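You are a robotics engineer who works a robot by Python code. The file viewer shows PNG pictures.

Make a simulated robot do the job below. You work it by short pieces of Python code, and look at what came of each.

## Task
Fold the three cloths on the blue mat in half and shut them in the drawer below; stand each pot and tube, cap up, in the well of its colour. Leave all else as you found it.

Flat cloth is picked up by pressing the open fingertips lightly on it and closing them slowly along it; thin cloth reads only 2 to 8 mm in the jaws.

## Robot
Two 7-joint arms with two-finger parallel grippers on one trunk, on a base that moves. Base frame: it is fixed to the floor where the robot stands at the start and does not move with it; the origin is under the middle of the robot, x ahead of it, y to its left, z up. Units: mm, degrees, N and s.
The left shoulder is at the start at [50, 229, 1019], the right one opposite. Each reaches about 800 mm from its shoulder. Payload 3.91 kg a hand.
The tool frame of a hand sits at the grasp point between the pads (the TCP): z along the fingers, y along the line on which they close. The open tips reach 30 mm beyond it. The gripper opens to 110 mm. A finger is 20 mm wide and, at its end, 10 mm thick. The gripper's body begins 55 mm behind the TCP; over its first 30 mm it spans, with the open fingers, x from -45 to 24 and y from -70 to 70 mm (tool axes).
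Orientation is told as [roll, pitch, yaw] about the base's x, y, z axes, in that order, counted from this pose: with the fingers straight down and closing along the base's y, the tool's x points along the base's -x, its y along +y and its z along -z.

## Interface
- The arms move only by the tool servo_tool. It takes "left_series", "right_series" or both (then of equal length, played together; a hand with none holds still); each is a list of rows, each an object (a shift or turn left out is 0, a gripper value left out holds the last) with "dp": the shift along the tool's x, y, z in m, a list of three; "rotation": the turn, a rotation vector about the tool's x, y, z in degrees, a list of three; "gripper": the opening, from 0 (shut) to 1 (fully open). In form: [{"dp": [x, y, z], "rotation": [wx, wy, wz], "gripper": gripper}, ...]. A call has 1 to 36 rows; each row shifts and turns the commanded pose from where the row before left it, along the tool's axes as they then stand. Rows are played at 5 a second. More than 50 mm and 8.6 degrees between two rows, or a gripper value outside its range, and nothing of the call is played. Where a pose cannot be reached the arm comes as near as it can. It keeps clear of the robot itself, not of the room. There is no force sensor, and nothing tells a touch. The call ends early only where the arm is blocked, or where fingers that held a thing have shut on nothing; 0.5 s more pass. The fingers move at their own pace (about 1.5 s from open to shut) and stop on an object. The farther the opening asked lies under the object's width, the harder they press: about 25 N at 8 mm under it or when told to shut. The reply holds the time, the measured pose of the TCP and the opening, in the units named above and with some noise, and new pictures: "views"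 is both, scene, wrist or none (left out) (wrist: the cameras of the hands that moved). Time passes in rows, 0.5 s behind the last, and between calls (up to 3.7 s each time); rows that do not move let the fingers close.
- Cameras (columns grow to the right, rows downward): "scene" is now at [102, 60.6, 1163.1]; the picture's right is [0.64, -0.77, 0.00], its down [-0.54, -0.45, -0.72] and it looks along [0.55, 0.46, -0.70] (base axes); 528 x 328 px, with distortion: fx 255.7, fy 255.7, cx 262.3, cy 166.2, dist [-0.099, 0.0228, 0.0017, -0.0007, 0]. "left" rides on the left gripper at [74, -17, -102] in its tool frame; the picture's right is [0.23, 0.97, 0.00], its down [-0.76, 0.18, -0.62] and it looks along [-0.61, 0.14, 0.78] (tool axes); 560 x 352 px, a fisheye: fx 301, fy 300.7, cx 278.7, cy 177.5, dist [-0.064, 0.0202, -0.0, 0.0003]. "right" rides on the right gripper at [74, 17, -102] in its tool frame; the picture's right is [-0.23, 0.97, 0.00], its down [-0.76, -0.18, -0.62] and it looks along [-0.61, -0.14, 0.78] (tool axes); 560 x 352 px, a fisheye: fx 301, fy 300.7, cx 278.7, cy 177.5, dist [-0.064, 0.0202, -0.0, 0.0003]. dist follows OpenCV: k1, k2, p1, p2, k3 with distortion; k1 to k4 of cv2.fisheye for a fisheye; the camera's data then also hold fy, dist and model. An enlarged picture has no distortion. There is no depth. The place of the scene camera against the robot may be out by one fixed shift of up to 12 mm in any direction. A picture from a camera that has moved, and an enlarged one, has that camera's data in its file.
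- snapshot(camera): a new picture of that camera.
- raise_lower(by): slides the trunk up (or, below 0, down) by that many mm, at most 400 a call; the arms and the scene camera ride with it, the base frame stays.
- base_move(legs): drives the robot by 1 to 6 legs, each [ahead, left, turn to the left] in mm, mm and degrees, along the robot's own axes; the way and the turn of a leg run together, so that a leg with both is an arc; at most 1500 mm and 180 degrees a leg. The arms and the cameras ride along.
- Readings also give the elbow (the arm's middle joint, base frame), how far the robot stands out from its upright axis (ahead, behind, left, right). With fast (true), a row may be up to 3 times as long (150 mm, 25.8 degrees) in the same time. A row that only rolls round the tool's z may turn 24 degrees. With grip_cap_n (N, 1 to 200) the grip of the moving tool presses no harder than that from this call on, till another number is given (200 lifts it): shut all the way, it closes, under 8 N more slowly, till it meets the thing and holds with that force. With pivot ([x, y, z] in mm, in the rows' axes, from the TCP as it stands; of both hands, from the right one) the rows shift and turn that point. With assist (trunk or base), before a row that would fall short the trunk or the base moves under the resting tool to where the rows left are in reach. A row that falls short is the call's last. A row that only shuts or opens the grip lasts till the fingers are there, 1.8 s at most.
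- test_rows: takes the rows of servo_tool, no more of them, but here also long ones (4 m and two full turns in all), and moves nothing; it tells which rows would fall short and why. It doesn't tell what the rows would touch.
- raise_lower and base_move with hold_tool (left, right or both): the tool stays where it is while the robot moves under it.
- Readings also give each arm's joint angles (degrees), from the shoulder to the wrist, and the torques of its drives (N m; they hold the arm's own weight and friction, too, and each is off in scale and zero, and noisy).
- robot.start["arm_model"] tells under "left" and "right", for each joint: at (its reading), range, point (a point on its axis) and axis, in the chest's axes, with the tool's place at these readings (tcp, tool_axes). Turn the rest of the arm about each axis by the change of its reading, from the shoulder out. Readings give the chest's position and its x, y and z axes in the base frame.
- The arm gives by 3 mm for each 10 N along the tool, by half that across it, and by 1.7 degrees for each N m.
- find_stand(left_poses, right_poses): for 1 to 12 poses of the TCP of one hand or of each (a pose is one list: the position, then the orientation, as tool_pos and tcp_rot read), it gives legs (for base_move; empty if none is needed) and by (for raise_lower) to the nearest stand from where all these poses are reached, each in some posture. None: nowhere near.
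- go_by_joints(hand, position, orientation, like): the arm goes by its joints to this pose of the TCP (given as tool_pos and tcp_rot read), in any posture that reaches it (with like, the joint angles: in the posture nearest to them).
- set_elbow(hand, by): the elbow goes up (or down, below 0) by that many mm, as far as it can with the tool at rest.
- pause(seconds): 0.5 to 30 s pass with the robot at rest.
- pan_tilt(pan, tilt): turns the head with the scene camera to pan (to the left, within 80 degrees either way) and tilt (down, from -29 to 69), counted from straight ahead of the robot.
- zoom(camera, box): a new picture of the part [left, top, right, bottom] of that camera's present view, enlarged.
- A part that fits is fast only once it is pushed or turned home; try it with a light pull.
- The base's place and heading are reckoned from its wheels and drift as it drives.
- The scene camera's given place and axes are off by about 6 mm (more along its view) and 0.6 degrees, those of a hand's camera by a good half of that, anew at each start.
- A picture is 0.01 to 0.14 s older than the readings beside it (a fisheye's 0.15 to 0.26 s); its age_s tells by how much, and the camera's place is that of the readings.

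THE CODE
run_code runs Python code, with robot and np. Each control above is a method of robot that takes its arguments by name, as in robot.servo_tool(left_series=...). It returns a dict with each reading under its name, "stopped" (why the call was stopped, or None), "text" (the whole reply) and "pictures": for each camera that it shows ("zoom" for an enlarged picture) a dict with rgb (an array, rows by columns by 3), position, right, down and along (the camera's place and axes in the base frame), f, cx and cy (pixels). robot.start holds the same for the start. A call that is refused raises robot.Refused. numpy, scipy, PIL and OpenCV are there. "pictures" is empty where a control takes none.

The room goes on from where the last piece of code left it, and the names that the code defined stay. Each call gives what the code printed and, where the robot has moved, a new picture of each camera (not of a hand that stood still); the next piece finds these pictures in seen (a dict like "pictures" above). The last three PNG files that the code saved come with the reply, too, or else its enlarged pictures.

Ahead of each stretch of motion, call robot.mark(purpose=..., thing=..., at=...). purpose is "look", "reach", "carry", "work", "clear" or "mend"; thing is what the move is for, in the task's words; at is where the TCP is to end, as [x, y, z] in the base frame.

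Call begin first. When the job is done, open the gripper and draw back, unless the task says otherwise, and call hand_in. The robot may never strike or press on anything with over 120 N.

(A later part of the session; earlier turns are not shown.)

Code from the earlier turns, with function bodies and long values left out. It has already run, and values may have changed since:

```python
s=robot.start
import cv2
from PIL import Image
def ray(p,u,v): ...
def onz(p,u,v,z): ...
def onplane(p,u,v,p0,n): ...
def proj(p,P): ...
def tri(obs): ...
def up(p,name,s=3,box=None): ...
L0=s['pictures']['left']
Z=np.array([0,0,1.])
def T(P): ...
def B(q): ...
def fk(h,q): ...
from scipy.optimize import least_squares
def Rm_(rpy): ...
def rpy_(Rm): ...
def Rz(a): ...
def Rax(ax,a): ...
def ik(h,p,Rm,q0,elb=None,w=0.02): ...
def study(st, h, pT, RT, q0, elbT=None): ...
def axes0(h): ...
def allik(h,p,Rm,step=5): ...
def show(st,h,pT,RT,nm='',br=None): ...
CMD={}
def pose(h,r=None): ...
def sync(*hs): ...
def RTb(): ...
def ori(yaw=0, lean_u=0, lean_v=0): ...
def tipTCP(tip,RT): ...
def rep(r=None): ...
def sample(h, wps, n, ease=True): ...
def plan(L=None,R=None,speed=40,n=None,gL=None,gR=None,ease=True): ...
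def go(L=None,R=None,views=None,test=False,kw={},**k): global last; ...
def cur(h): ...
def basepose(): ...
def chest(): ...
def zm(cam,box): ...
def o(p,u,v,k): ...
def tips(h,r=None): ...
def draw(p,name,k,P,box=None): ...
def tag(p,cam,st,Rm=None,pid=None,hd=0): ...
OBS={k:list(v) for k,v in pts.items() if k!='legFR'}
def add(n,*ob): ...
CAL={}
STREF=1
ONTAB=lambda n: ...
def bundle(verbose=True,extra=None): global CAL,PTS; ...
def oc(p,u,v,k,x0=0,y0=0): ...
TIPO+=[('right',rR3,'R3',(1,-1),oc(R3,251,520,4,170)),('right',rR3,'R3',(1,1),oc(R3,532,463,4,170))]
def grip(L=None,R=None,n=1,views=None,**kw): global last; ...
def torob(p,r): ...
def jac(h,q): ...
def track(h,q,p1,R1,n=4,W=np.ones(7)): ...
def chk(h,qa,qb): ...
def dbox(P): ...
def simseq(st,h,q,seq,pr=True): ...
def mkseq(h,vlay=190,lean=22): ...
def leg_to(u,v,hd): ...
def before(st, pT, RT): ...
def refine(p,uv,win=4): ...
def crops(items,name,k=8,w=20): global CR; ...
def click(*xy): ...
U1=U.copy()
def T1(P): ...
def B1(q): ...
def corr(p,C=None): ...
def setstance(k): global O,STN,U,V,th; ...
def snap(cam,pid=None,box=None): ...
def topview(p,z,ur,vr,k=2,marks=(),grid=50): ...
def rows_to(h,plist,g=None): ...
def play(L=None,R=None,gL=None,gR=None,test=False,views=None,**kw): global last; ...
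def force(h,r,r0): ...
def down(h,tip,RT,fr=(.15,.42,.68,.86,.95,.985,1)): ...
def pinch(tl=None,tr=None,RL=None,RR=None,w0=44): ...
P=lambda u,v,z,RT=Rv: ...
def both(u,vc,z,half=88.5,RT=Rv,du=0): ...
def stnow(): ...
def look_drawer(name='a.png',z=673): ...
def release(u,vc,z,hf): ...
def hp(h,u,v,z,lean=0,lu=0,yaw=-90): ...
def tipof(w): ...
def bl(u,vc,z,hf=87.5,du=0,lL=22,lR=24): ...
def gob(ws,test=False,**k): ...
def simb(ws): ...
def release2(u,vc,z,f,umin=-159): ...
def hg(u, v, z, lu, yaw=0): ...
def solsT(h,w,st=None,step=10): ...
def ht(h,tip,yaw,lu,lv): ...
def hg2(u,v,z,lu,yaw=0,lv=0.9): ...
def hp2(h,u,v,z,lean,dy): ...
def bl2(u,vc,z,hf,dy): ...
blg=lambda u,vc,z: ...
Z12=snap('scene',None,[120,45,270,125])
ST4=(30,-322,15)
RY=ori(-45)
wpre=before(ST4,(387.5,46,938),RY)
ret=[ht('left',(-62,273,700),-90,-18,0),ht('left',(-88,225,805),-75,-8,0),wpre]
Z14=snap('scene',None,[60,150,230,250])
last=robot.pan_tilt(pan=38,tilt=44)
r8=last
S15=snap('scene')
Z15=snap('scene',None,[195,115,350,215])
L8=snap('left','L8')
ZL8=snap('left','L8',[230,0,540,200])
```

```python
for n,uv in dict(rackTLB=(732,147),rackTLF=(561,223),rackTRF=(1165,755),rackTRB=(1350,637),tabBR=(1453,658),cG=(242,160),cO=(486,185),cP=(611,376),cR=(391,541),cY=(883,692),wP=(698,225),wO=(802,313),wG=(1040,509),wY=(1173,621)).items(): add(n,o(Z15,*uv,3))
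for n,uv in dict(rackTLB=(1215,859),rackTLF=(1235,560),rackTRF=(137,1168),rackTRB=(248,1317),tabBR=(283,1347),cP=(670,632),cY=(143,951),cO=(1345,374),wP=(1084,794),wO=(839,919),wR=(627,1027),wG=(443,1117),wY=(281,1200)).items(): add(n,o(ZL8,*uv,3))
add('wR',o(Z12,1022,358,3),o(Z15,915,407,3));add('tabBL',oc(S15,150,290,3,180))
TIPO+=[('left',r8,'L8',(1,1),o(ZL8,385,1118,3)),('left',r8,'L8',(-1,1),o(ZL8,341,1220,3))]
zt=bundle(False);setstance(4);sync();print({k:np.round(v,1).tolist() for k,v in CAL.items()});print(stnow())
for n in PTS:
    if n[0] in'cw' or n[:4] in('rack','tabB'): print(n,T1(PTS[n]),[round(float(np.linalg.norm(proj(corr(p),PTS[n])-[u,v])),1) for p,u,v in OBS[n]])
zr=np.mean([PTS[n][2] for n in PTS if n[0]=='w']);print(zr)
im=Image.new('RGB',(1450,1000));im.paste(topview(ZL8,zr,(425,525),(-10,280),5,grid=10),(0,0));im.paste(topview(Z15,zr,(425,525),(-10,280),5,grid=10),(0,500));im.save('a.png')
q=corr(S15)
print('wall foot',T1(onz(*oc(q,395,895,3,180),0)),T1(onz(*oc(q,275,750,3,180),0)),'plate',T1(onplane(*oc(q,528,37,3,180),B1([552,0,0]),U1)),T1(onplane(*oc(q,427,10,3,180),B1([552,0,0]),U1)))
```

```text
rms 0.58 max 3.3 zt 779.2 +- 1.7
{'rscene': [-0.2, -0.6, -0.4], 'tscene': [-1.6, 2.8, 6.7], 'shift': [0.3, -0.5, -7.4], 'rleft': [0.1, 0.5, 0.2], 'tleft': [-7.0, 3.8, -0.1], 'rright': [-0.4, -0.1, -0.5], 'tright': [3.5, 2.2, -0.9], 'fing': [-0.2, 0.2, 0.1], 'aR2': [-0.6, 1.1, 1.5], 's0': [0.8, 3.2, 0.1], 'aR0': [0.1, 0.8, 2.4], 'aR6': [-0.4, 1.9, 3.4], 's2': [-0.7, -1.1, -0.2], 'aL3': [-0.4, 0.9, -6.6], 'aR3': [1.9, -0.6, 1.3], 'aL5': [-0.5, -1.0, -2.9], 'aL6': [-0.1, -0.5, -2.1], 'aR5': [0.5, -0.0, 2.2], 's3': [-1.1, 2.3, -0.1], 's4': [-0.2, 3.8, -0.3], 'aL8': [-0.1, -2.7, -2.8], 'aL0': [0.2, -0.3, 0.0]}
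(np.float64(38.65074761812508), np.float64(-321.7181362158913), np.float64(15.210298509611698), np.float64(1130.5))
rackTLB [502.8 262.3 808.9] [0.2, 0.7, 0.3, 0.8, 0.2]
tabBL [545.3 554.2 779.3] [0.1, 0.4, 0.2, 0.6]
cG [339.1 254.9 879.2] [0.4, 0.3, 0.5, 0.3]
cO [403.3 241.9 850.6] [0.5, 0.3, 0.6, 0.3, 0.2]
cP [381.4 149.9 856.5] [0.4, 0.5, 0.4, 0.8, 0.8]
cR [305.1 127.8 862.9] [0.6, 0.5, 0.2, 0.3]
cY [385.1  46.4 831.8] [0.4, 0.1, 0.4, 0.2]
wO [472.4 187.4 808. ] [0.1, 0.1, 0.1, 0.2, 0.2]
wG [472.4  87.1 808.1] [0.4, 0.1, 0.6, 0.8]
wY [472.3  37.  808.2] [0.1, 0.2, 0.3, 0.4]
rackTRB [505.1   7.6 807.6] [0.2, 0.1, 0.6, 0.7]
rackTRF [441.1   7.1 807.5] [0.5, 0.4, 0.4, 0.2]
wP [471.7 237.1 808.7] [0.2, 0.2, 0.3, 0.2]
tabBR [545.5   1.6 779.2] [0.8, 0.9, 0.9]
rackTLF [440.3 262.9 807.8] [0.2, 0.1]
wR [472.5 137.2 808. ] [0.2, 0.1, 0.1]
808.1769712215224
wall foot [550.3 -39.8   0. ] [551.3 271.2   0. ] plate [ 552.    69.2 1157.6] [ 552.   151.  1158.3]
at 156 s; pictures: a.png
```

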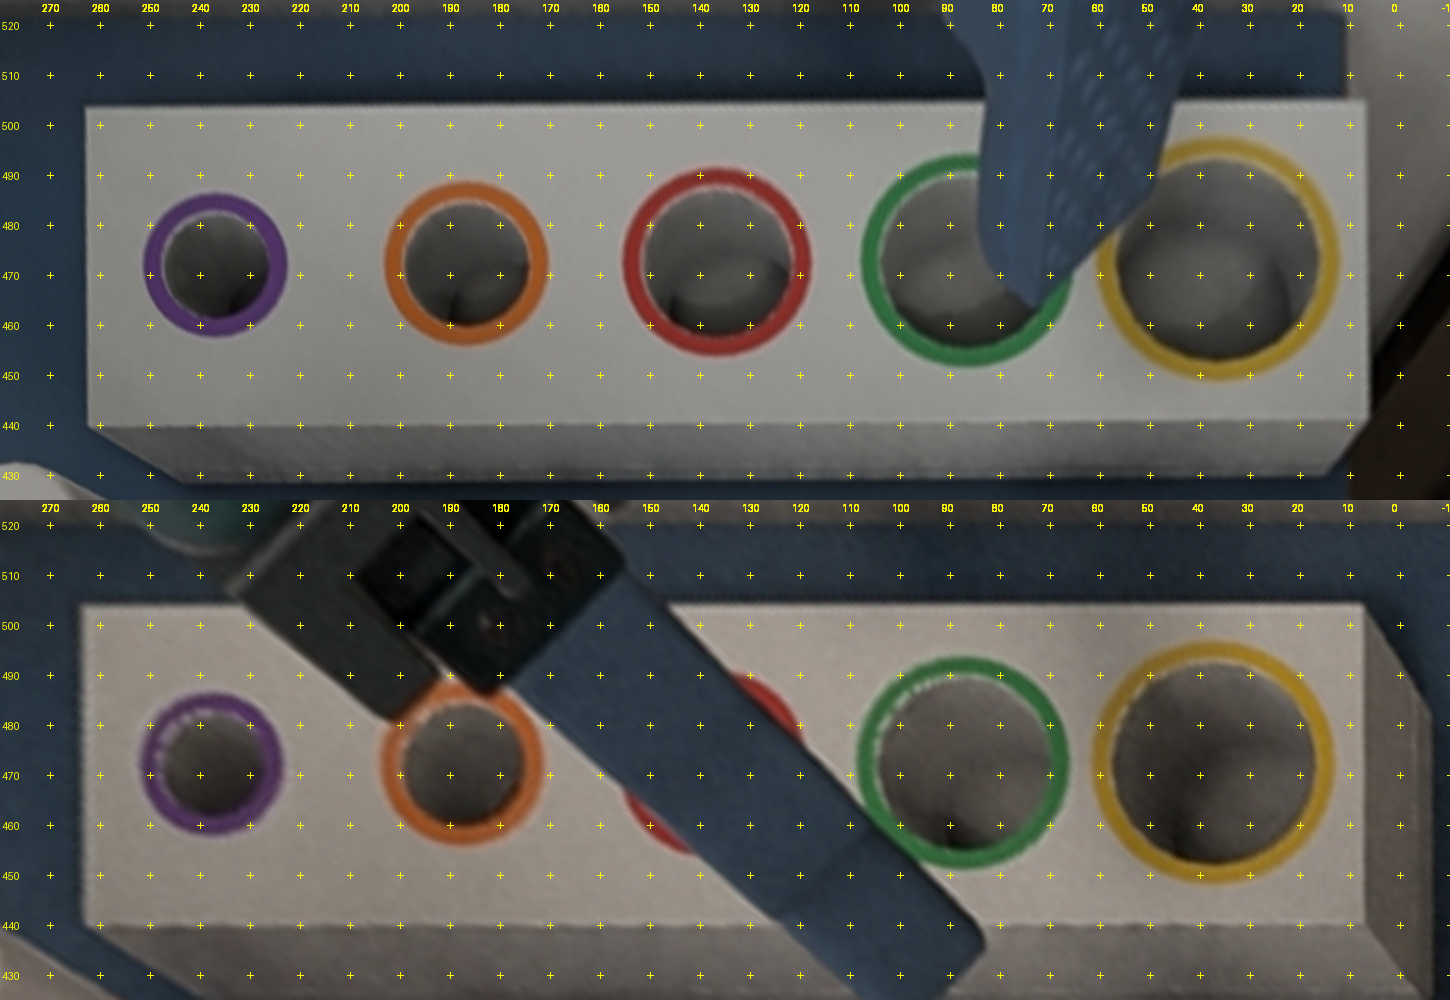

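```python
TIPO+=[('left',s,'L0',(1,1),o(L0,1160,393,3)),('left',s,'L0',(-1,1),o(L0,1114,477,3)),('left',s,'L0',(1,-1),o(L0,510,262,3))]
ex=lambda C,zt,X:np.array([(C['aL6'][2]+785.6-zt-1.2)/.5,(C['aR6'][2]+777.0-zt-1.2)/.5,(C['aL8'][2]-C['aL6'][2])/1.5])
zt=bundle(False,ex);setstance(4);sync();print({k:np.round(v,1).tolist() for k,v in CAL.items()})
TUBE={k:T1(PTS['c'+k]) for k in'YPOGR'};WELL={k:T1(PTS['w'+k]) for k in'YPOGR'};print(TUBE,WELL)
q=corr(Z15)
def dia(k,u1,u2,v,z):
    P=B1([*TUBE[k][:2],z]);a=ray(*o(q,u1,v,3))[1];b=ray(*o(q,u2,v,3))[1];n=np.cross(Z,P-q['position']);n/=np.linalg.norm(n)
    d=lambda r:(np.cross(r,Z)/np.linalg.norm(np.cross(r,Z)))@(P-q['position']);return round(d(a),1),round(d(b),1),round(abs(d(a)-d(b)),1)
print('Y',dia('Y',799,962,770,810),'R',dia('R',347,461,660,820),'Rcap',dia('R',333,453,570,855),'P',dia('P',579,650,500,820),'O',dia('O',455,534,320,810),'Ocap',dia('O',449,529,220,840),'G',dia('G',207,326,330,820))
draw(corr(ZL8),'a.png',2,[P+CAL['aL8'] for P in tips('left').values()])
```

```text
rms 0.62 max 3.2 zt 780.2 +- 1.6
{'rscene': [-0.2, -0.6, -0.4], 'tscene': [-1.9, 2.7, 6.7], 'shift': [0.7, -0.5, -7.2], 'rleft': [0.1, 0.4, 0.3], 'tleft': [-6.6, 3.9, -1.3], 'rright': [-0.4, -0.1, -0.5], 'tright': [3.6, 2.2, -1.3], 'fing': [-0.2, 0.3, -0.3], 'aR2': [-0.6, 1.3, 1.6], 's0': [0.5, 3.8, 0.1], 'aR0': [0.0, 0.8, 2.6], 'aR6': [-0.7, 2.2, 4.3], 's2': [-0.9, -1.1, -0.1], 'aL3': [-0.5, 0.8, -6.5], 'aR3': [2.3, -0.7, 1.5], 'aL5': [-0.3, -1.0, -3.4], 'aL6': [0.2, -0.9, -3.7], 'aR5': [0.1, 0.1, 2.5], 's3': [-1.5, 2.9, -0.1], 's4': [-1.0, 3.8, -0.3], 'aL8': [0.1, -2.8, -3.3], 'aL0': [0.2, -0.2, 0.0]}
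{'Y': array([384. ,  46.8, 832.7]), 'P': array([380.4, 150.2, 857.4]), 'O': array([402.1, 242. , 851.5]), 'G': array([338. , 254.9, 880.1]), 'R': array([304.1, 128.1, 863.7])} {'Y': array([471.1,  37.5, 809.2]), 'P': array([470.4, 237.1, 809.7]), 'O': array([471.1, 187.6, 808.9]), 'G': array([471.2,  87.4, 809. ]), 'R': array([471.2, 137.5, 808.9])}
Y (np.float64(18.6), np.float64(-19.9), np.float64(38.5)) R (np.float64(13.6), np.float64(-13.2), np.float64(26.8)) Rcap (np.float64(13.8), np.float64(-13.4), np.float64(27.2)) P (np.float64(9.3), np.float64(-9.0), np.float64(18.4)) O (np.float64(11.5), np.float64(-11.1), np.float64(22.6)) Ocap (np.float64(10.7), np.float64(-11.3), np.float64(22.1)) G (np.float64(16.5), np.float64(-15.3), np.float64(31.8))
at 156 s; pictures: a.png
```

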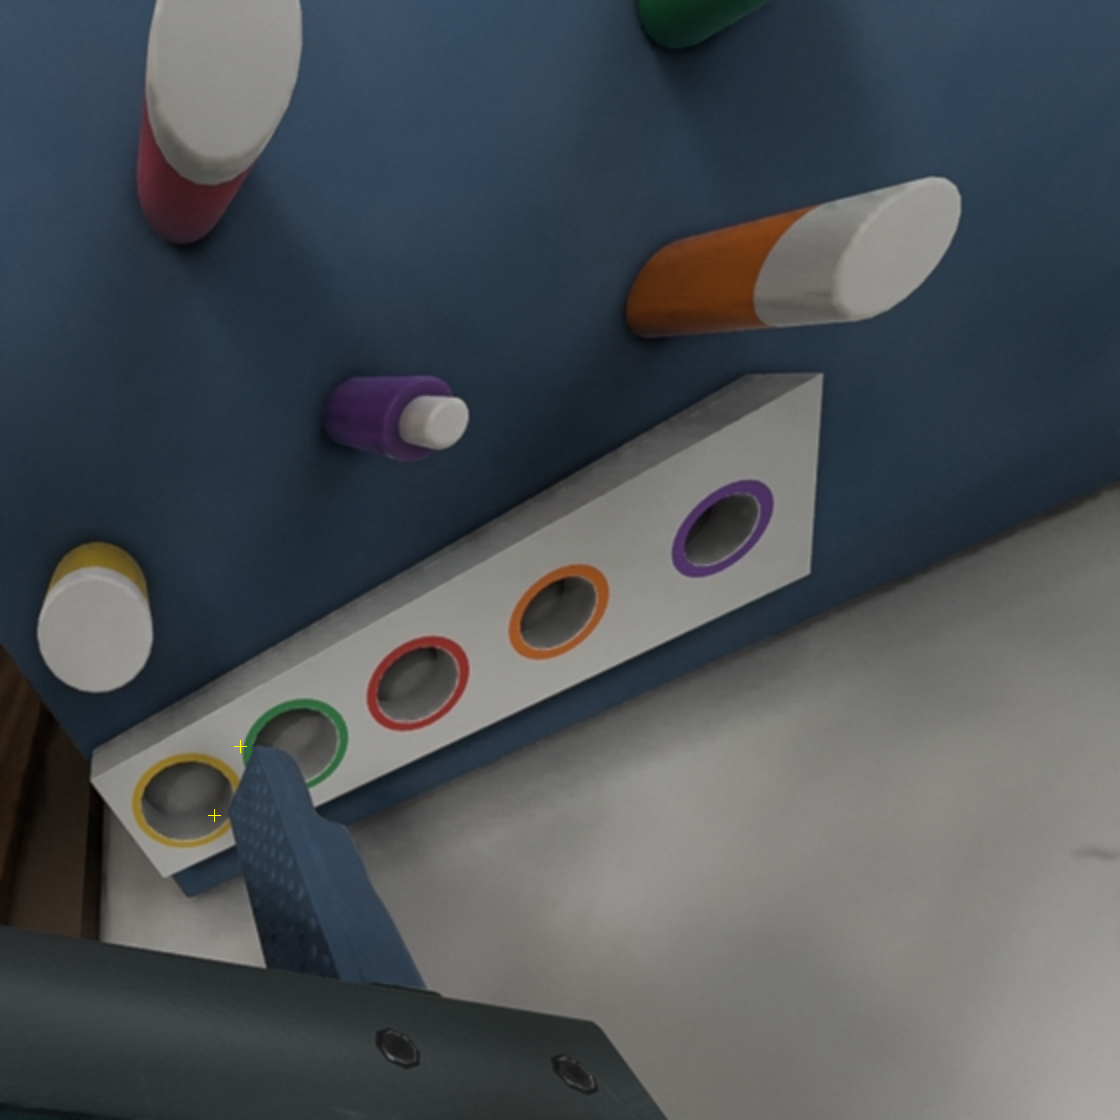

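```python
from scipy.ndimage import map_coordinates,gaussian_filter
DIA=dict(Y=38.2,P=18.3,O=22.4,G=31.9,R=26.9);RO=dict(P=14.35,O=16.5,R=18.85,G=21.25,Y=24.25);BODY=dict(Y=40,P=60,O=44,G=74,R=66)
HUE=dict(Y=48,P=278,O=24,G=135,R=0);ZM=780.2
def told(p): return corr(dict(p,pid=None,st=STREF))
def edges(p,q,k,P3,N3,span):
    img=gaussian_filter(np.asarray(p['rgb']).astype(float),(.8,.8,0));out=[]
    H,W=img.shape[:2]
    for i,(P,N) in enumerate(zip(P3,N3)):
        a=proj(q,P);b=proj(q,P+N);n=b-a;sc=np.linalg.norm(n);n/=sc;L=max(span*sc,4);ts=np.linspace(-L,L,41);xy=a+ts[:,None]*n
        if xy.min()<1 or xy[:,0].max()>W-2 or xy[:,1].max()>H-2: continue
        c=np.stack([map_coordinates(img[...,j],[xy[:,1],xy[:,0]],order=1) for j in range(3)],1)
        hsv=cv2.cvtColor((c[None]/255).astype(np.float32),cv2.COLOR_RGB2HSV)[0]
        ins=(abs((hsv[:,0]-HUE[k]+180)%360-180)<24)&(hsv[:,1]>.38)
        idx=np.where(ins[:-1]&~ins[1:])[0]
        if len(idx)==0: continue
        j=idx[np.argmin(abs(ts[idx]))];w=max(3,int(2.2/(ts[1]-ts[0])))
        if j-w<0 or j+w+1>40: continue
        ci,co=c[j-w],c[j+w+1];d=co-ci
        if np.linalg.norm(d)<14: continue
        f=(c[j-w:j+w+2]-ci)@d/(d@d);m=np.where((f[:-1]<.5)&(f[1:]>=.5))[0]
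        if len(m)==0: continue
        m=m[0];t=ts[j-w+m]+(ts[1]-ts[0])*(.5-f[m])/(f[m+1]-f[m]);out.append((i,a+t*n,n,sc,hsv[j+w+1]))
    return out
def fitrings(p,a0=(0,0,0),keys='YPOGR',zs=3,q=None,pr=True):
    # told T position of the rack = WELL + d
    q=q or told(p);d=np.array(a0,float);an=np.radians(np.arange(0,360,8));Nn=np.c_[np.cos(an),np.sin(an),0*an]
    for span in(3,2,1.5):
        ob=[]
        for k in keys:
            PT=np.r_[WELL[k][:2],809.]+RO[k]*Nn
            for i,uv,n,sc,ho in edges(p,q,k,[B(x+d) for x in PT],Nn@RTb().T,span):
                if ho[1]<.2 and ho[2]>.3: ob.append((k,PT[i],uv,n,sc,Nn[i]))
        f=lambda x:np.r_[[(proj(q,B(P+x[:3]+x[3]*N))-uv)@n/sc/.25 for k,P,uv,n,sc,N in ob],(x[2]-a0[2])/zs,x[3]/.3]
        r=least_squares(f,np.r_[d,0],loss='soft_l1');d=r.x[:3]
    if pr: print('rings d',d,'dr',round(r.x[3],2),{k:sum(x[0]==k for x in ob) for k in keys},'res',round(float(np.median(abs(r.fun))*.25),2))
    return d
def tubemodel(q,k,c,ax,h0,h1):
    r=DIA[k]/2;C=B(c);A=RTb()@ax;w=q['position']-C;w-=A*(w@A);D=np.linalg.norm(w);w/=D;t=np.cross(A,w);P=[];N=[];al=np.arccos(min(1,r/D))
    for sg in(1,-1):
        n=w*np.cos(al)+sg*t*np.sin(al)
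        for h in np.linspace(h0,h1,12): P.append(C+r*n+h*A);N.append(n)
    for a in np.linspace(-al*.85,al*.85,15):
        n=w*np.cos(a)+t*np.sin(a);P.append(C+(r-.3)*n+.3*A);N.append((n-A)/2**.5)
    return np.array(P),np.array(N)
def fittube(p,k,c0,ax=Z,h1=None,zs=1.,q=None,name=None,pr=True):
    q=q or told(p);c=np.array(c0,float);h1=h1 or BODY[k]-4
    for span in(5,3,2):
        P,N=tubemodel(q,k,c,ax,3,h1);ob=edges(p,q,k,P,N,span)
        def f(x):
            P,N=tubemodel(q,k,x,ax,3,h1);return np.r_[[(proj(q,P[i])-uv)@n/sc/.3 for i,uv,n,sc,_ in ob],(x[2]-c0[2])/zs,(x[:2]-c0[:2])/8]
        r=least_squares(f,c,loss='cauchy');c=r.x
    if pr: print('tube',k,c,'n',len(ob),'res',round(float(np.median(abs(r.fun))*.3),2))
    if name: draw(q,name,2,tubemodel(q,k,c,ax,3,h1)[0])
    return c
d8=fitrings(ZL8,(.7,2.7,3.3));fitrings(L8,(.7,2.7,3.3));fitrings(Z15,(0,0,0),zs=1)
OFF=d8.copy()
GH=dict(Y=31,P=35,O=36,G=47,R=46)
def at(k_xy,ztip): return (np.array([k_xy[0]+OFF[0],k_xy[1]+OFF[1],ztip+30+OFF[2]]),RY)
robot.mark(purpose='reach',thing='yellow pot',at=B(at(TUBE['Y'],ZM+GH['Y'])[0]).tolist())
r=go(L=[at(TUBE['Y'],870),at(TUBE['Y'],ZM+GH['Y'])],speed=24,gL=56)
Zt=snap('left',None,[190,0,370,190]);cY=fittube(Zt,'Y',np.r_[TUBE['Y'][:2],ZM]+OFF,name='a.png');print('tcp',T(pose('left')[0]))
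```

```text
rings d [0.7 2.2 4. ] dr -0.16 {'Y': 38, 'P': 45, 'O': 45, 'G': 33, 'R': 45} res 0.15
rings d [0.5 2.  3.5] dr -0.17 {'Y': 39, 'P': 12, 'O': 45, 'G': 30, 'R': 45} res 0.18
rings d [ 0.5  0.7 -0.1] dr -0.03 {'Y': 45, 'P': 6, 'O': 34, 'G': 27, 'R': 12} res 0.13
t 157.5 stopped None | base [601.3, 4.8, 31.0] chest z 1134.4 out [490.0, 300.0, 540.0, 440.0]
  left T [384.8  48.6 844.9] tip [384.8  48.6 814.9] rpyT [  0.1   0.  -44.8] w 56.4 err [ 0.1 -0.4 -0.3] elbowT [ 147.3  198.1 1143. ] q [  95.   55. -115.  107.   86.  -69.   -8.]
  right T [ 307.3 -258.   812.6] tip [ 306.4 -245.8  785.2] rpyT [ -0.1  24.1 -85.9] w 19.9 err [-0.2 -0.2 -0.2] elbowT [ 390. -625.  968.] q [  51.   34.  -86.  130. -132.   72.   14.]
tube Y [387.2  48.7 782.3] n 34 res 0.03
tcp [384.8  48.6 844.9]
at 157 s; pictures: scene, left, a.png
```

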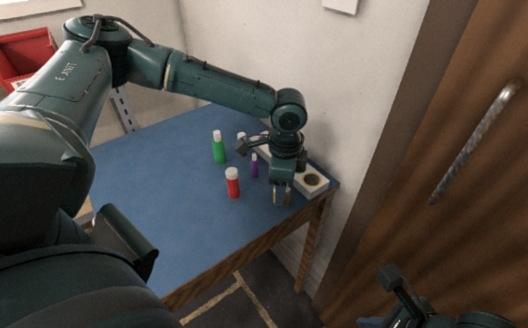

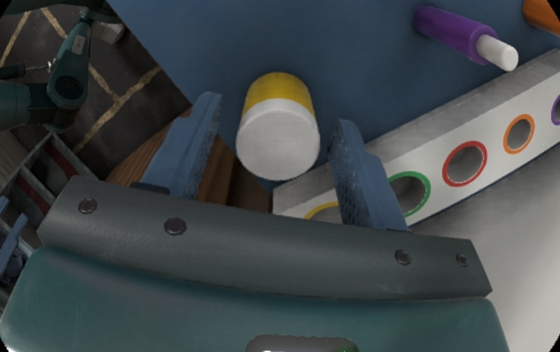

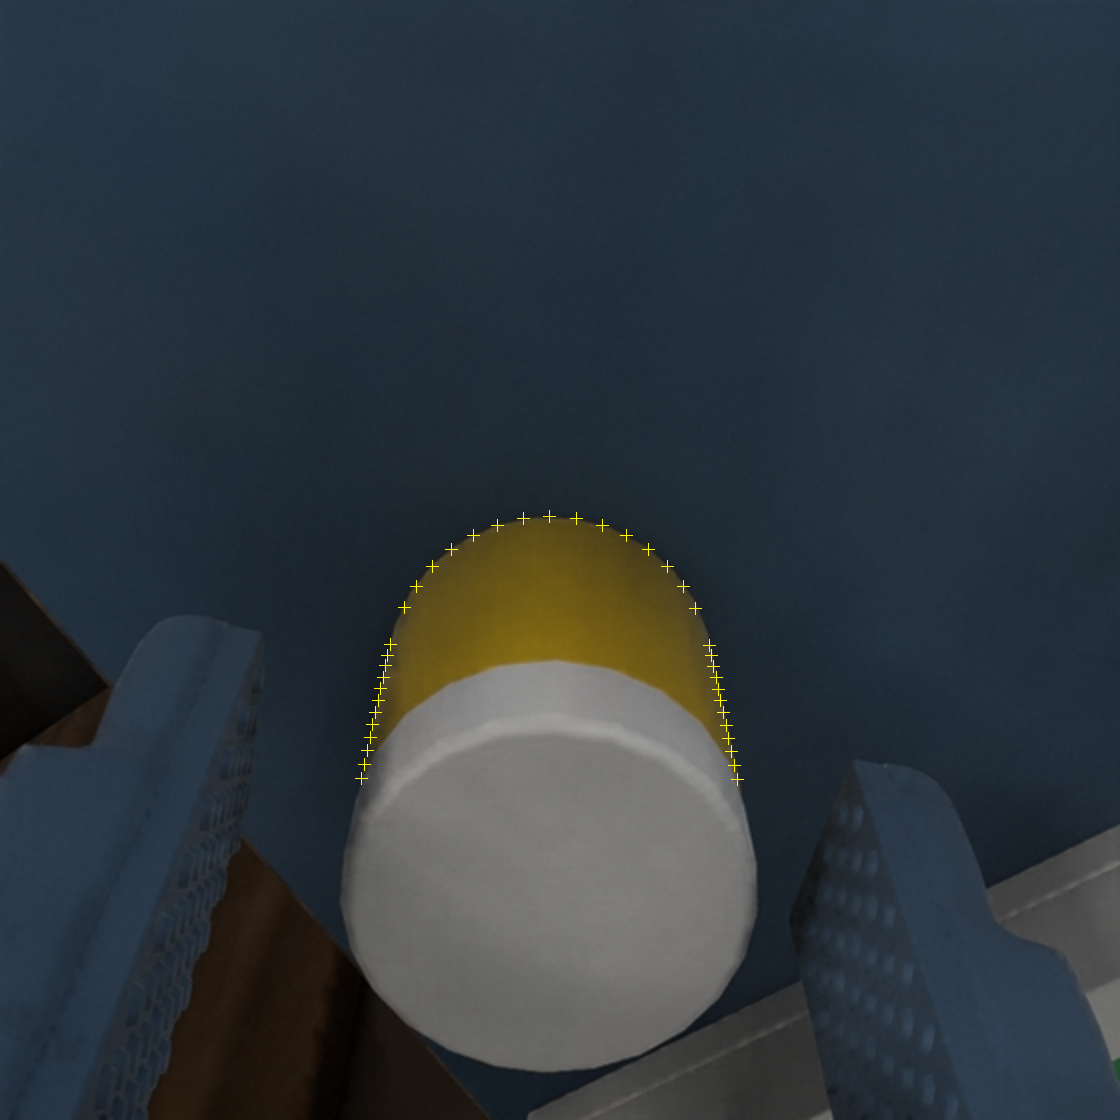

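```python
def fittube(p,k,c0,ax=Z,h1=None,zs=.1,rs=.6,q=None,name=None,pr=True,keep=False):
    q=q or told(p);D0=DIA[k];x=np.r_[np.array(c0,float),D0];h1=h1 or BODY[k]-4
    def mod(x):
        DIA[k]=x[3];m=tubemodel(q,k,x[:3],ax,3,h1);DIA[k]=D0;return m
    for span in(5,3,2):
        P,N=mod(x);ob=edges(p,q,k,P,N,span)
        def f(x):
            P,N=mod(x);return np.r_[[(proj(q,P[i])-uv)@n/sc/.3 for i,uv,n,sc,_ in ob],(x[2]-c0[2])/zs,(x[:2]-c0[:2])/8,(x[3]-D0)/rs]
        r=least_squares(f,x,loss='cauchy');x=r.x
    if pr: print('tube',k,x[:3],'dia',round(x[3],2),'n',len(ob),'res',round(float(np.median(abs(r.fun))*.3),2))
    if name: draw(q,name,2,mod(x)[0])
    if keep: DIA[k]=x[3]
    return x[:3]
Zr=snap('left',None,[340,60,560,240]);d=fitrings(Zr,OFF,zs=1)
cY=fittube(Zt,'Y',np.r_[TUBE['Y'][:2],ZM]+d,keep=True)
def grasp(k,c):
    global HOLD
    p=cur('left')[0];g=np.r_[c[:2],p[2]]
    play(L=[(g,RY),(g,RY)])
    grip(L=0,grip_cap_n=12)
    Zt=snap('left',None,[190,0,370,190]);c2=fittube(Zt,k,np.r_[g[:2],c[2]],rs=.15,h1=min(BODY[k]-4,GH[k]+8))
    pp,Rm=pose('left');HOLD=Rm.T@(B(c2)-pp);print('in hand',HOLD,'width',last['left_width'])
grasp('Y',cY)
def above(k,dz,d=None):
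    d=OFF if d is None else d
    return (np.r_[WELL[k][:2],809+dz]+d-RY@HOLD,RY)
OFF=d.copy()
if abs(last['left_width']-DIA['Y'])<4.5:
    robot.mark(purpose='carry',thing='yellow pot',at=B(above('Y',-26)[0]).tolist())
    p=cur('left')[0]
    r=go(L=[(p+[6,-1,32],RY),(above('Y',16)[0]+[-35,4,0],RY),above('Y',5)],speed=20)
```

```text
rings d [1.1 2.5 3.4] dr -0.14 {'Y': 0, 'P': 31, 'O': 45, 'G': 25, 'R': 45} res 0.12
tube Y [386.7  49.  783.6] dia 37.84 n 34 res 0.03
t 157.9 stopped None | base [601.3, 4.8, 31.0] chest z 1134.3 out [490.0, 300.0, 540.0, 440.0]
  left T [386.2  49.1 845.1] tip [386.2  49.2 815.1] rpyT [  0.1   0.  -44.8] w 56.4 err [-0.5  0.1 -0.1] elbowT [ 148.1  197.6 1142. ] q [  95.   55. -115.  106.   87.  -69.   -9.]
  right T [ 307.6 -258.   812.8] tip [ 306.6 -245.8  785.4] rpyT [ -0.1  24.1 -85.9] w 19.9 err [ 0.1 -0.1  0. ] elbowT [ 390. -625.  968.] q [  51.   34.  -86.  130. -132.   72.   14.]
t 159.5 stopped None | base [601.3, 4.8, 31.0] chest z 1134.3 out [490.0, 300.0, 540.0, 440.0]
  left T [386.2  49.1 845.1] tip [386.2  49.2 815.1] rpyT [  0.1   0.  -44.8] w 37.2 err [-0.5  0.1 -0.1] elbowT [ 148.1  197.6 1142. ] q [  95.   55. -115.  106.   87.  -69.   -9.]
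  right T [ 307.5 -258.   812.9] tip [ 306.5 -245.8  785.5] rpyT [ -0.1  24.1 -85.9] w 19.9 err [-0.  -0.1  0.1] elbowT [ 390. -625.  968.] q [  51.   34.  -86.  130. -132.   72.   14.]
tube Y [387.   49.1 783.6] dia 37.9 n 31 res 0.05
in hand [-0.6  0.5 61.5] width 37.2
t 161.6 stopped None | base [601.3, 4.8, 31.0] chest z 1134.4 out [570.0, 300.0, 490.0, 440.0]
  left T [471.   40.3 879.3] tip [471.1  40.3 849.3] rpyT [  0.   -0.2 -44.9] w 37.2 err [-0.4  0.3  0.4] elbowT [ 209.2  162.9 1150.9] q [  96.   42. -110.   88.   95.  -74.  -16.]
  right T [ 307.6 -257.9  813.3] tip [ 306.7 -245.7  785.9] rpyT [ -0.1  24.1 -85.9] w 19.9 err [ 0.1 -0.   0.5] elbowT [ 391.3 -625.2  968.1] q [  51.   34.  -86.  130. -132.   72.   14.]
at 162 s; pictures: scene, left, 211_zoom.png, 214_zoom.png
```

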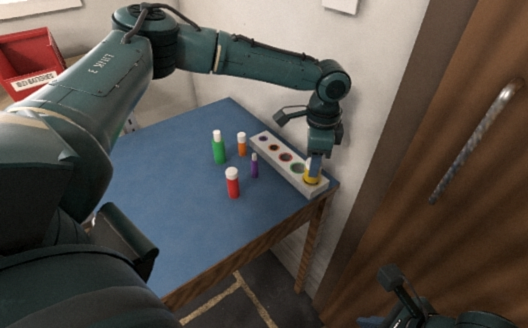

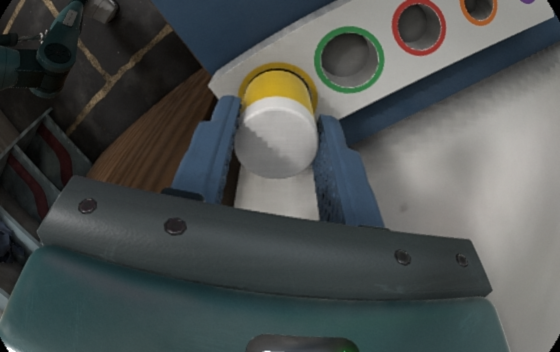

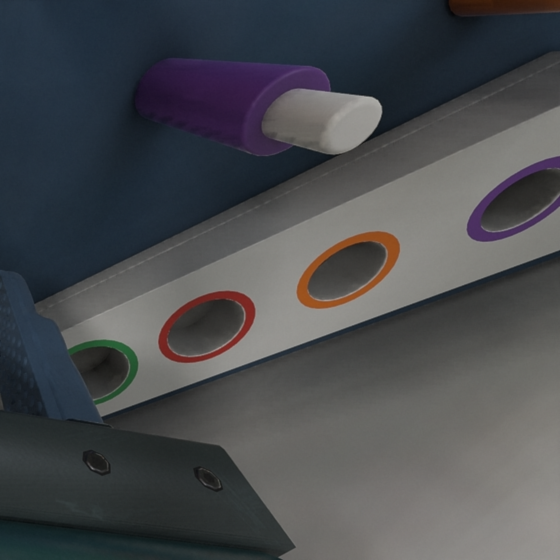

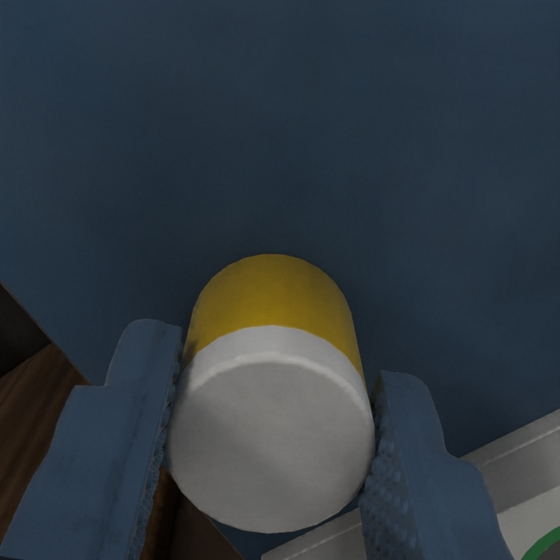

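```python
def align(k,box=[200,0,500,170],name='a.png'):
    Zr=snap('left',None,box);d=fitrings(Zr,OFF,zs=1.)
    pp,Rm=pose('left');c=T(pp+Rm@HOLD)
    Zt=snap('left',None,[210,10,350,150]);c2=fittube(Zt,k,c,rs=.15,h1=min(BODY[k]-4,GH[k]))
    tgt=WELL[k][:2]+d[:2];e=tgt-c2[:2];print('foot by hold',c,'by picture',c2,'well',tgt,'-> shift',e,'height',round(c2[2]-809-d[2],1))
    an=np.radians(np.arange(0,360,15));q=told(Zt)
    draw(q,name,2,[B(np.r_[tgt+RO[k]*np.array([np.cos(a),np.sin(a)]),809+d[2]]) for a in an]+list(tubemodel(q,k,c2,Z,3,30)[0]))
    return e,d,c2
e,d,c2=align('Y')
Zs=snap('scene',None,[280,145,340,200]);up(Zs,'b.png',2)
```

```text
rings d [1.9 2.1 4.4] dr -0.02 {'Y': 25, 'P': 0, 'O': 45, 'G': 45, 'R': 45} res 0.17
tube Y [471.7  40.3 817.9] dia 37.94 n 29 res 0.04
foot by hold [472.   40.1 817.9] by picture [471.7  40.3 817.9] well [473.   39.6] -> shift [ 1.3 -0.8] height 4.4
at 162 s; pictures: a.png, b.png
```

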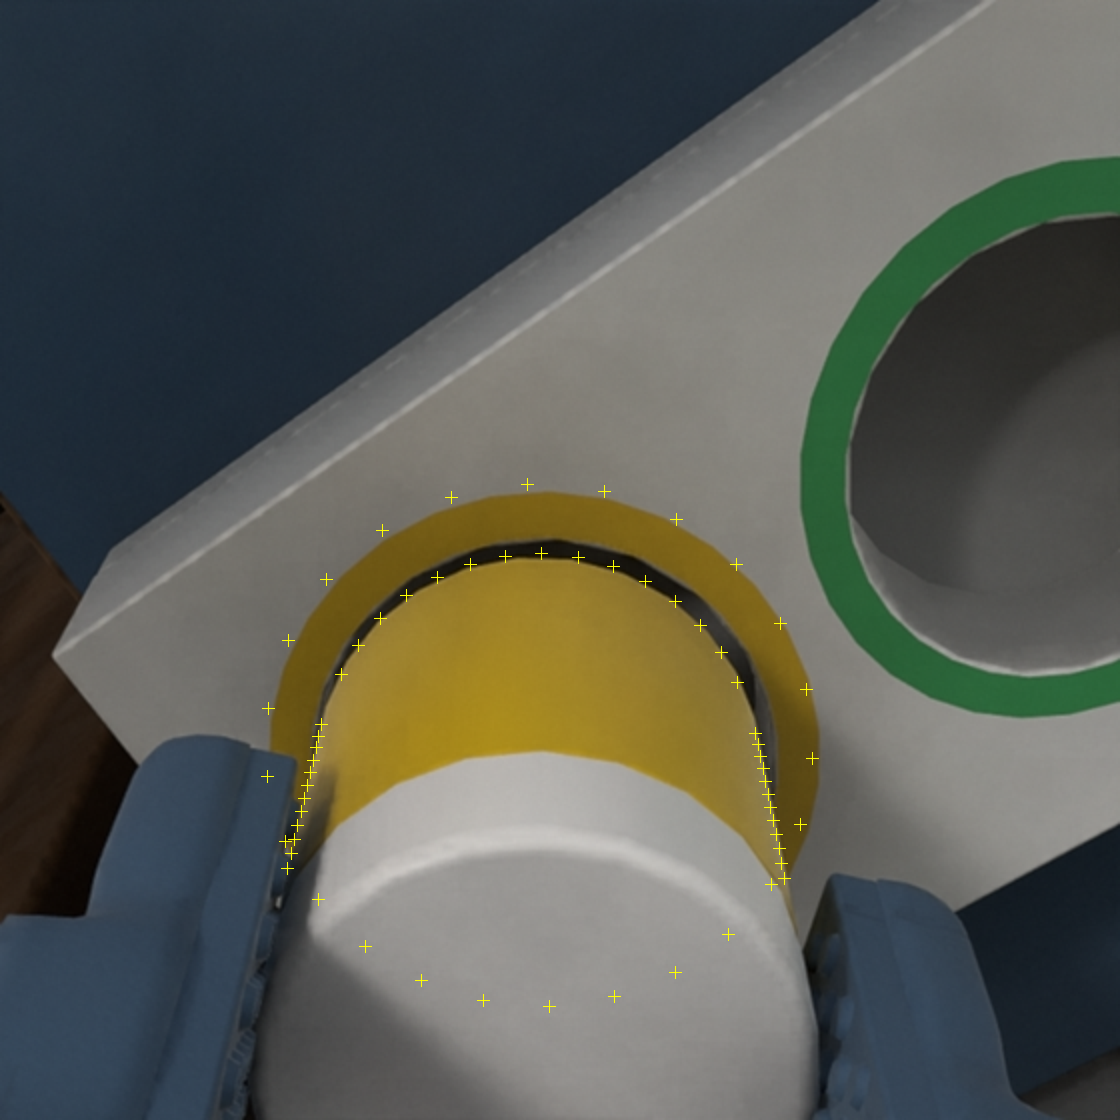

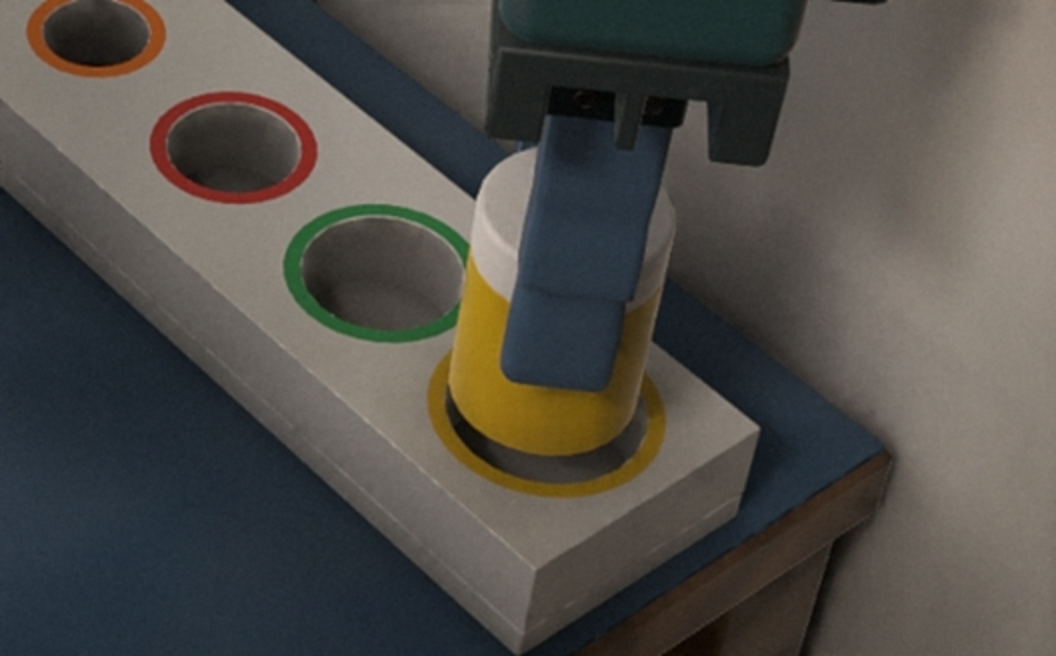

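```python
def align(k,name='a.png'):
    pp,Rm=pose('left');c=T(pp+Rm@HOLD)
    Zr=snap('left',None,[170,0,430,170]);d=fitrings(Zr,OFF,zs=.7,pr=False)
    dk=fitrings(Zr,d,keys=k,zs=.05,pr=False)
    c2=fittube(Zr,k,c,rs=.15,h1=min(BODY[k]-4,GH[k]),pr=False);e1=WELL[k][:2]+dk[:2]-c2[:2];hgt=c2[2]-809-d[2]
    uv=proj(told(S15),B(np.r_[WELL[k][:2],815]));Zs=snap('scene',None,[int(uv[0]-36),int(uv[1]-26),int(uv[0]+36),int(uv[1]+20)])
    ds=fitrings(Zs,(0,0,0),zs=.3,pr=False);ds=fitrings(Zs,ds,keys=k,zs=.05,pr=False)
    c3=fittube(Zs,k,np.r_[WELL[k][:2]+ds[:2]-e1,809+ds[2]+hgt],rs=.3,h1=18,pr=False);e2=WELL[k][:2]+ds[:2]-c3[:2]
    A=np.zeros((2,2));b=np.zeros(2)
    for q,e in((told(Zr),e1),(told(Zs),e2)):
        w=(c-T(q['position']))[:2];w/=np.linalg.norm(w);t=np.array([-w[1],w[0]]);M=np.outer(t,t)/.2**2+np.outer(w,w)/.7**2;A+=M;b+=M@e
    e=np.linalg.solve(A,b);print('hand cam',np.round(e1,2),'head cam',np.round(e2,2),'-> shift',np.round(e,2).tolist(),'height',round(hgt,1),'d',d,'slip',c2-c)
    an=np.radians(np.arange(0,360,15));ims=[]
    for p,dd,cc in((Zr,dk,c2),(Zs,ds,c3)):
        q=told(p);draw(q,'_t.png',2,[B(np.r_[WELL[k][:2]+dd[:2]+RO[k]*np.array([np.cos(a),np.sin(a)]),809+dd[2]]) for a in an]+list(tubemodel(q,k,cc,Z,3,18)[0][::2]))
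        u,v=proj(q,B(cc))*2;ims.append(Image.open('_t.png').crop((int(u-250),int(v-270),int(u+250),int(v+230))))
    import os;os.remove('_t.png')
    im=Image.new('RGB',(1000,500));im.paste(ims[0],(0,0));im.paste(ims[1],(500,0));im.save(name)
    return e,d,hgt
e,d,hgt=align('Y')
```

```text
hand cam [ 2.7 -1. ] head cam [ 0.7 -1.8] -> shift [2.05, -0.75] height 4.3 d [2.1 2.1 4.6] slip [-0.9  0.4  0. ]
at 162 s; pictures: a.png
```

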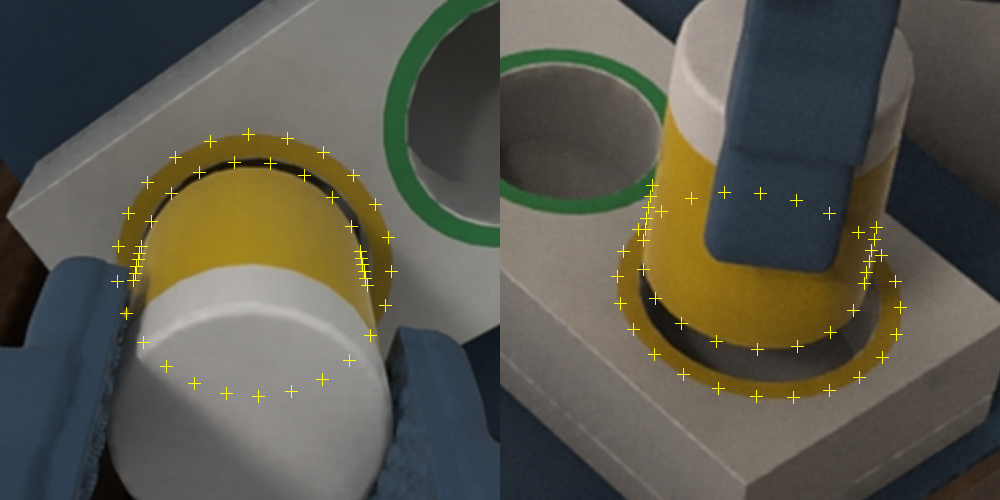

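```python
def insert(e,hgt,depth=24.5):
    p=cur('left')[0];p=np.r_[p[:2]+e,p[2]];z0=p[2]-hgt
    b=(pose('left')[0]-CMD['left'][0])[2]
    play(L=[(p-[0,0,.5],RY),(np.r_[p[:2],z0+1.5],RY),(np.r_[p[:2],z0-2],RY),(np.r_[p[:2],z0-6],RY)])
    ez=(pose('left')[0]-CMD['left'][0])[2]-b
    if ez>1.8: print('HELD UP',ez);return False
    play(L=[(np.r_[p[:2],z0-z],RY) for z in(12,19,depth-1.5,depth+1.5)])
    ez=(pose('left')[0]-CMD['left'][0])[2]-b;print('depth reached',round(z0+b-T(pose('left')[0])[2],1),'press',round(ez,1));return True
ok=insert(np.array([1.5,-.4]),hgt)
up(snap('scene',None,[280,145,340,200]),'b.png',2)
```

```text
t 162.7 stopped None | base [601.3, 4.8, 31.0] chest z 1134.4 out [570.0, 300.0, 490.0, 440.0]
  left T [473.4  40.2 868.1] tip [473.4  40.2 838.1] rpyT [  0.   -0.1 -44.9] w 37.2 err [ 0.5  0.6 -0.5] elbowT [ 211.7  161.  1145.9] q [  94.   41. -110.   87.   94.  -73.  -16.]
  right T [ 307.5 -258.   812.9] tip [ 306.5 -245.8  785.5] rpyT [ -0.1  24.1 -85.9] w 19.9 err [-0.  -0.1  0.1] elbowT [ 390.2 -625.   968. ] q [  51.   34.  -86.  130. -132.   72.   14.]
t 163.7 stopped None | base [601.3, 4.8, 31.1] chest z 1134.7 out [570.0, 300.0, 490.0, 440.0]
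  left T [473.3  39.6 853.6] tip [473.4  39.5 823.6] rpyT [  0.   -0.2 -44.9] w 37.2 err [ 0.4 -0.   5. ] elbowT [ 214.1  159.4 1138. ] q [  92.   41. -110.   86.   93.  -71.  -16.]
  right T [ 307.  -258.1  813.3] tip [ 306.1 -245.9  785.9] rpyT [ -0.   24.1 -85.8] w 19.9 err [-0.5 -0.3  0.5] elbowT [ 390.2 -625.   968. ] q [  51.   34.  -86.  130. -132.   72.   14.]
depth reached 21.4 press 4.6
at 164 s; pictures: scene, left, b.png
```

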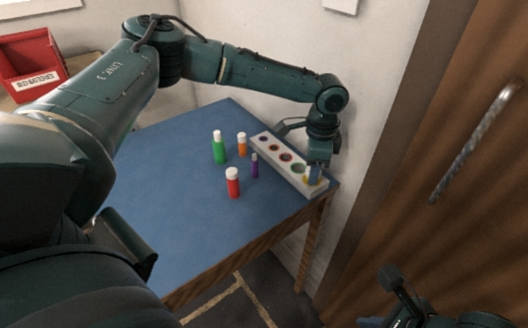

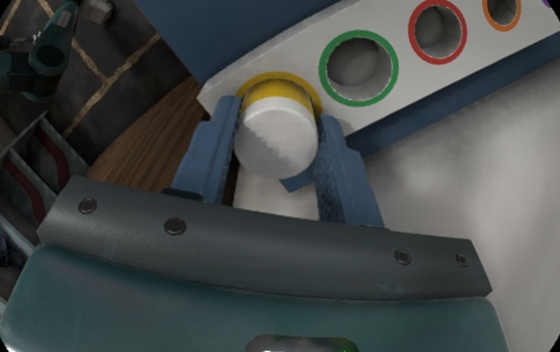

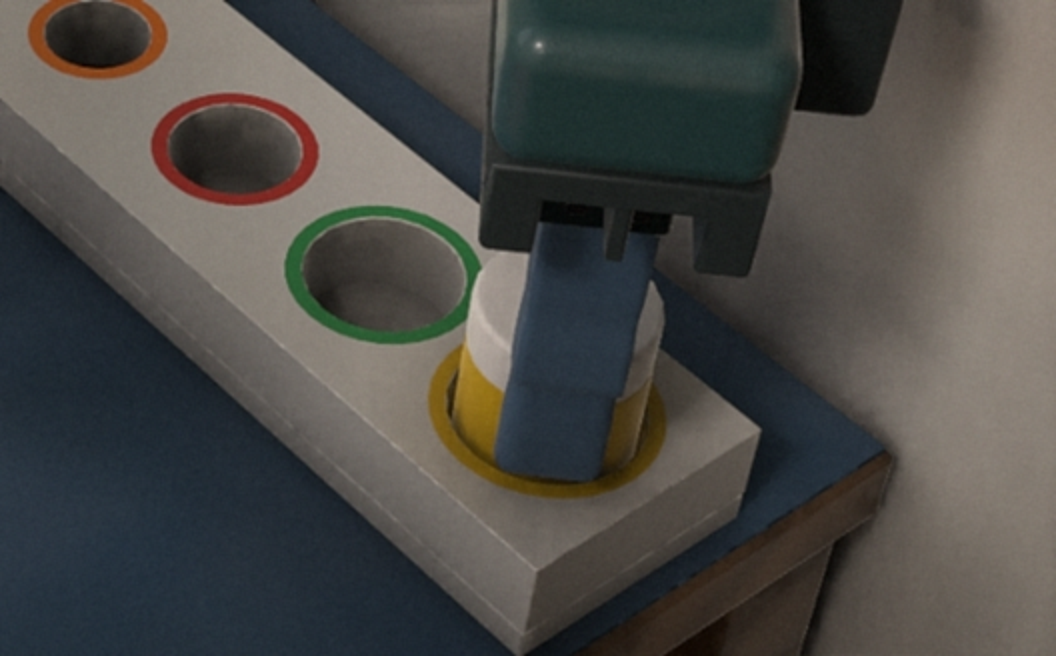

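```python
TOPZ={k:TUBE[k][2] for k in TUBE}
def letgo(k):
    robot.mark(purpose='clear',thing=NAME[k],at=B(cur('left')[0]+[0,0,40]).tolist())
    p=T(pose('left')[0]);c=cur('left')[0];w=DIA[k]+12
    play(L=[(np.r_[c[:2],p[2]-.5],RY)]*2,gL=[w,w])
NAME=dict(Y='yellow pot',P='purple tube',O='orange tube',G='green tube',R='red tube')
def reach(k,prev,clear):
    global OFF
    OFF=np.array([1.6,2.3,3.6]);p=cur('left')[0];tgt=at(TUBE[k],ZM+GH[k]);zc=clear+30+OFF[2]
    z1=TOPZ[prev]+7+6+30+OFF[2]
    wps=[(np.r_[p[:2],z1],RY),(np.r_[(p[:2]+tgt[0][:2])/2,max(zc,z1)+6],RY),(np.r_[tgt[0][:2],TOPZ[k]+8+30+OFF[2]],RY),tgt]
    robot.mark(purpose='reach',thing=NAME[k],at=B(tgt[0]).tolist())
    go(L=wps,speed=24,gL=[None,None,None,None,DIA[k]+20])
    Zr=snap('left',None,[200,0,560,260]);d=fitrings(Zr,OFF,zs=.7)
    Zt=snap('left',None,[190,0,370,190]);c=fittube(Zt,k,np.r_[TUBE[k][:2],ZM]+d,name='a.png',keep=True);print('tcp',T(pose('left')[0]))
    return c,d
letgo('Y');c,d=reach('P','Y',868)
```

```text
t 164.4 stopped None | base [601.3, 4.8, 31.0] chest z 1134.3 out [570.0, 300.0, 490.0, 440.0]
  left T [472.7  40.2 852.6] tip [472.8  40.1 822.6] rpyT [  0.   -0.2 -44.9] w 50.2 err [-0.2  0.6 -0.5] elbowT [ 213.6  160.8 1137.9] q [  92.   41. -110.   86.   93.  -71.  -16.]
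  right T [ 307.5 -258.1  813. ] tip [ 306.6 -245.9  785.6] rpyT [ -0.1  24.1 -85.9] w 19.9 err [ 0.  -0.2  0.2] elbowT [ 390.2 -625.   968. ] q [  51.   34.  -86.  130. -132.   72.   14.]
t 167.3 stopped None | base [601.3, 4.8, 31.0] chest z 1134.5 out [520.0, 300.0, 560.0, 440.0]
  left T [381.5 152.  849.1] tip [381.6 152.1 819.1] rpyT [  0.3   0.  -44.8] w 38.0 err [-0.5 -0.5  0.3] elbowT [ 104.9  213.3 1140.9] q [  96.   63. -115.   96.   90.  -70.  -28.]
  right T [ 307.5 -258.   813. ] tip [ 306.5 -245.8  785.6] rpyT [ -0.1  24.1 -85.9] w 19.9 err [-0.  -0.1  0.2] elbowT [ 390.2 -625.   968. ] q [  51.   34.  -86.  130. -132.   72.   14.]
rings d [0.5 2.  3.7] dr -0.37 {'Y': 0, 'P': 33, 'O': 34, 'G': 0, 'R': 4} res 0.11
tube P [381.9 152.  783.9] dia 17.73 n 21 res 0.03
tcp [381.5 152.  849.1]
at 167 s; pictures: scene, left, a.png
```

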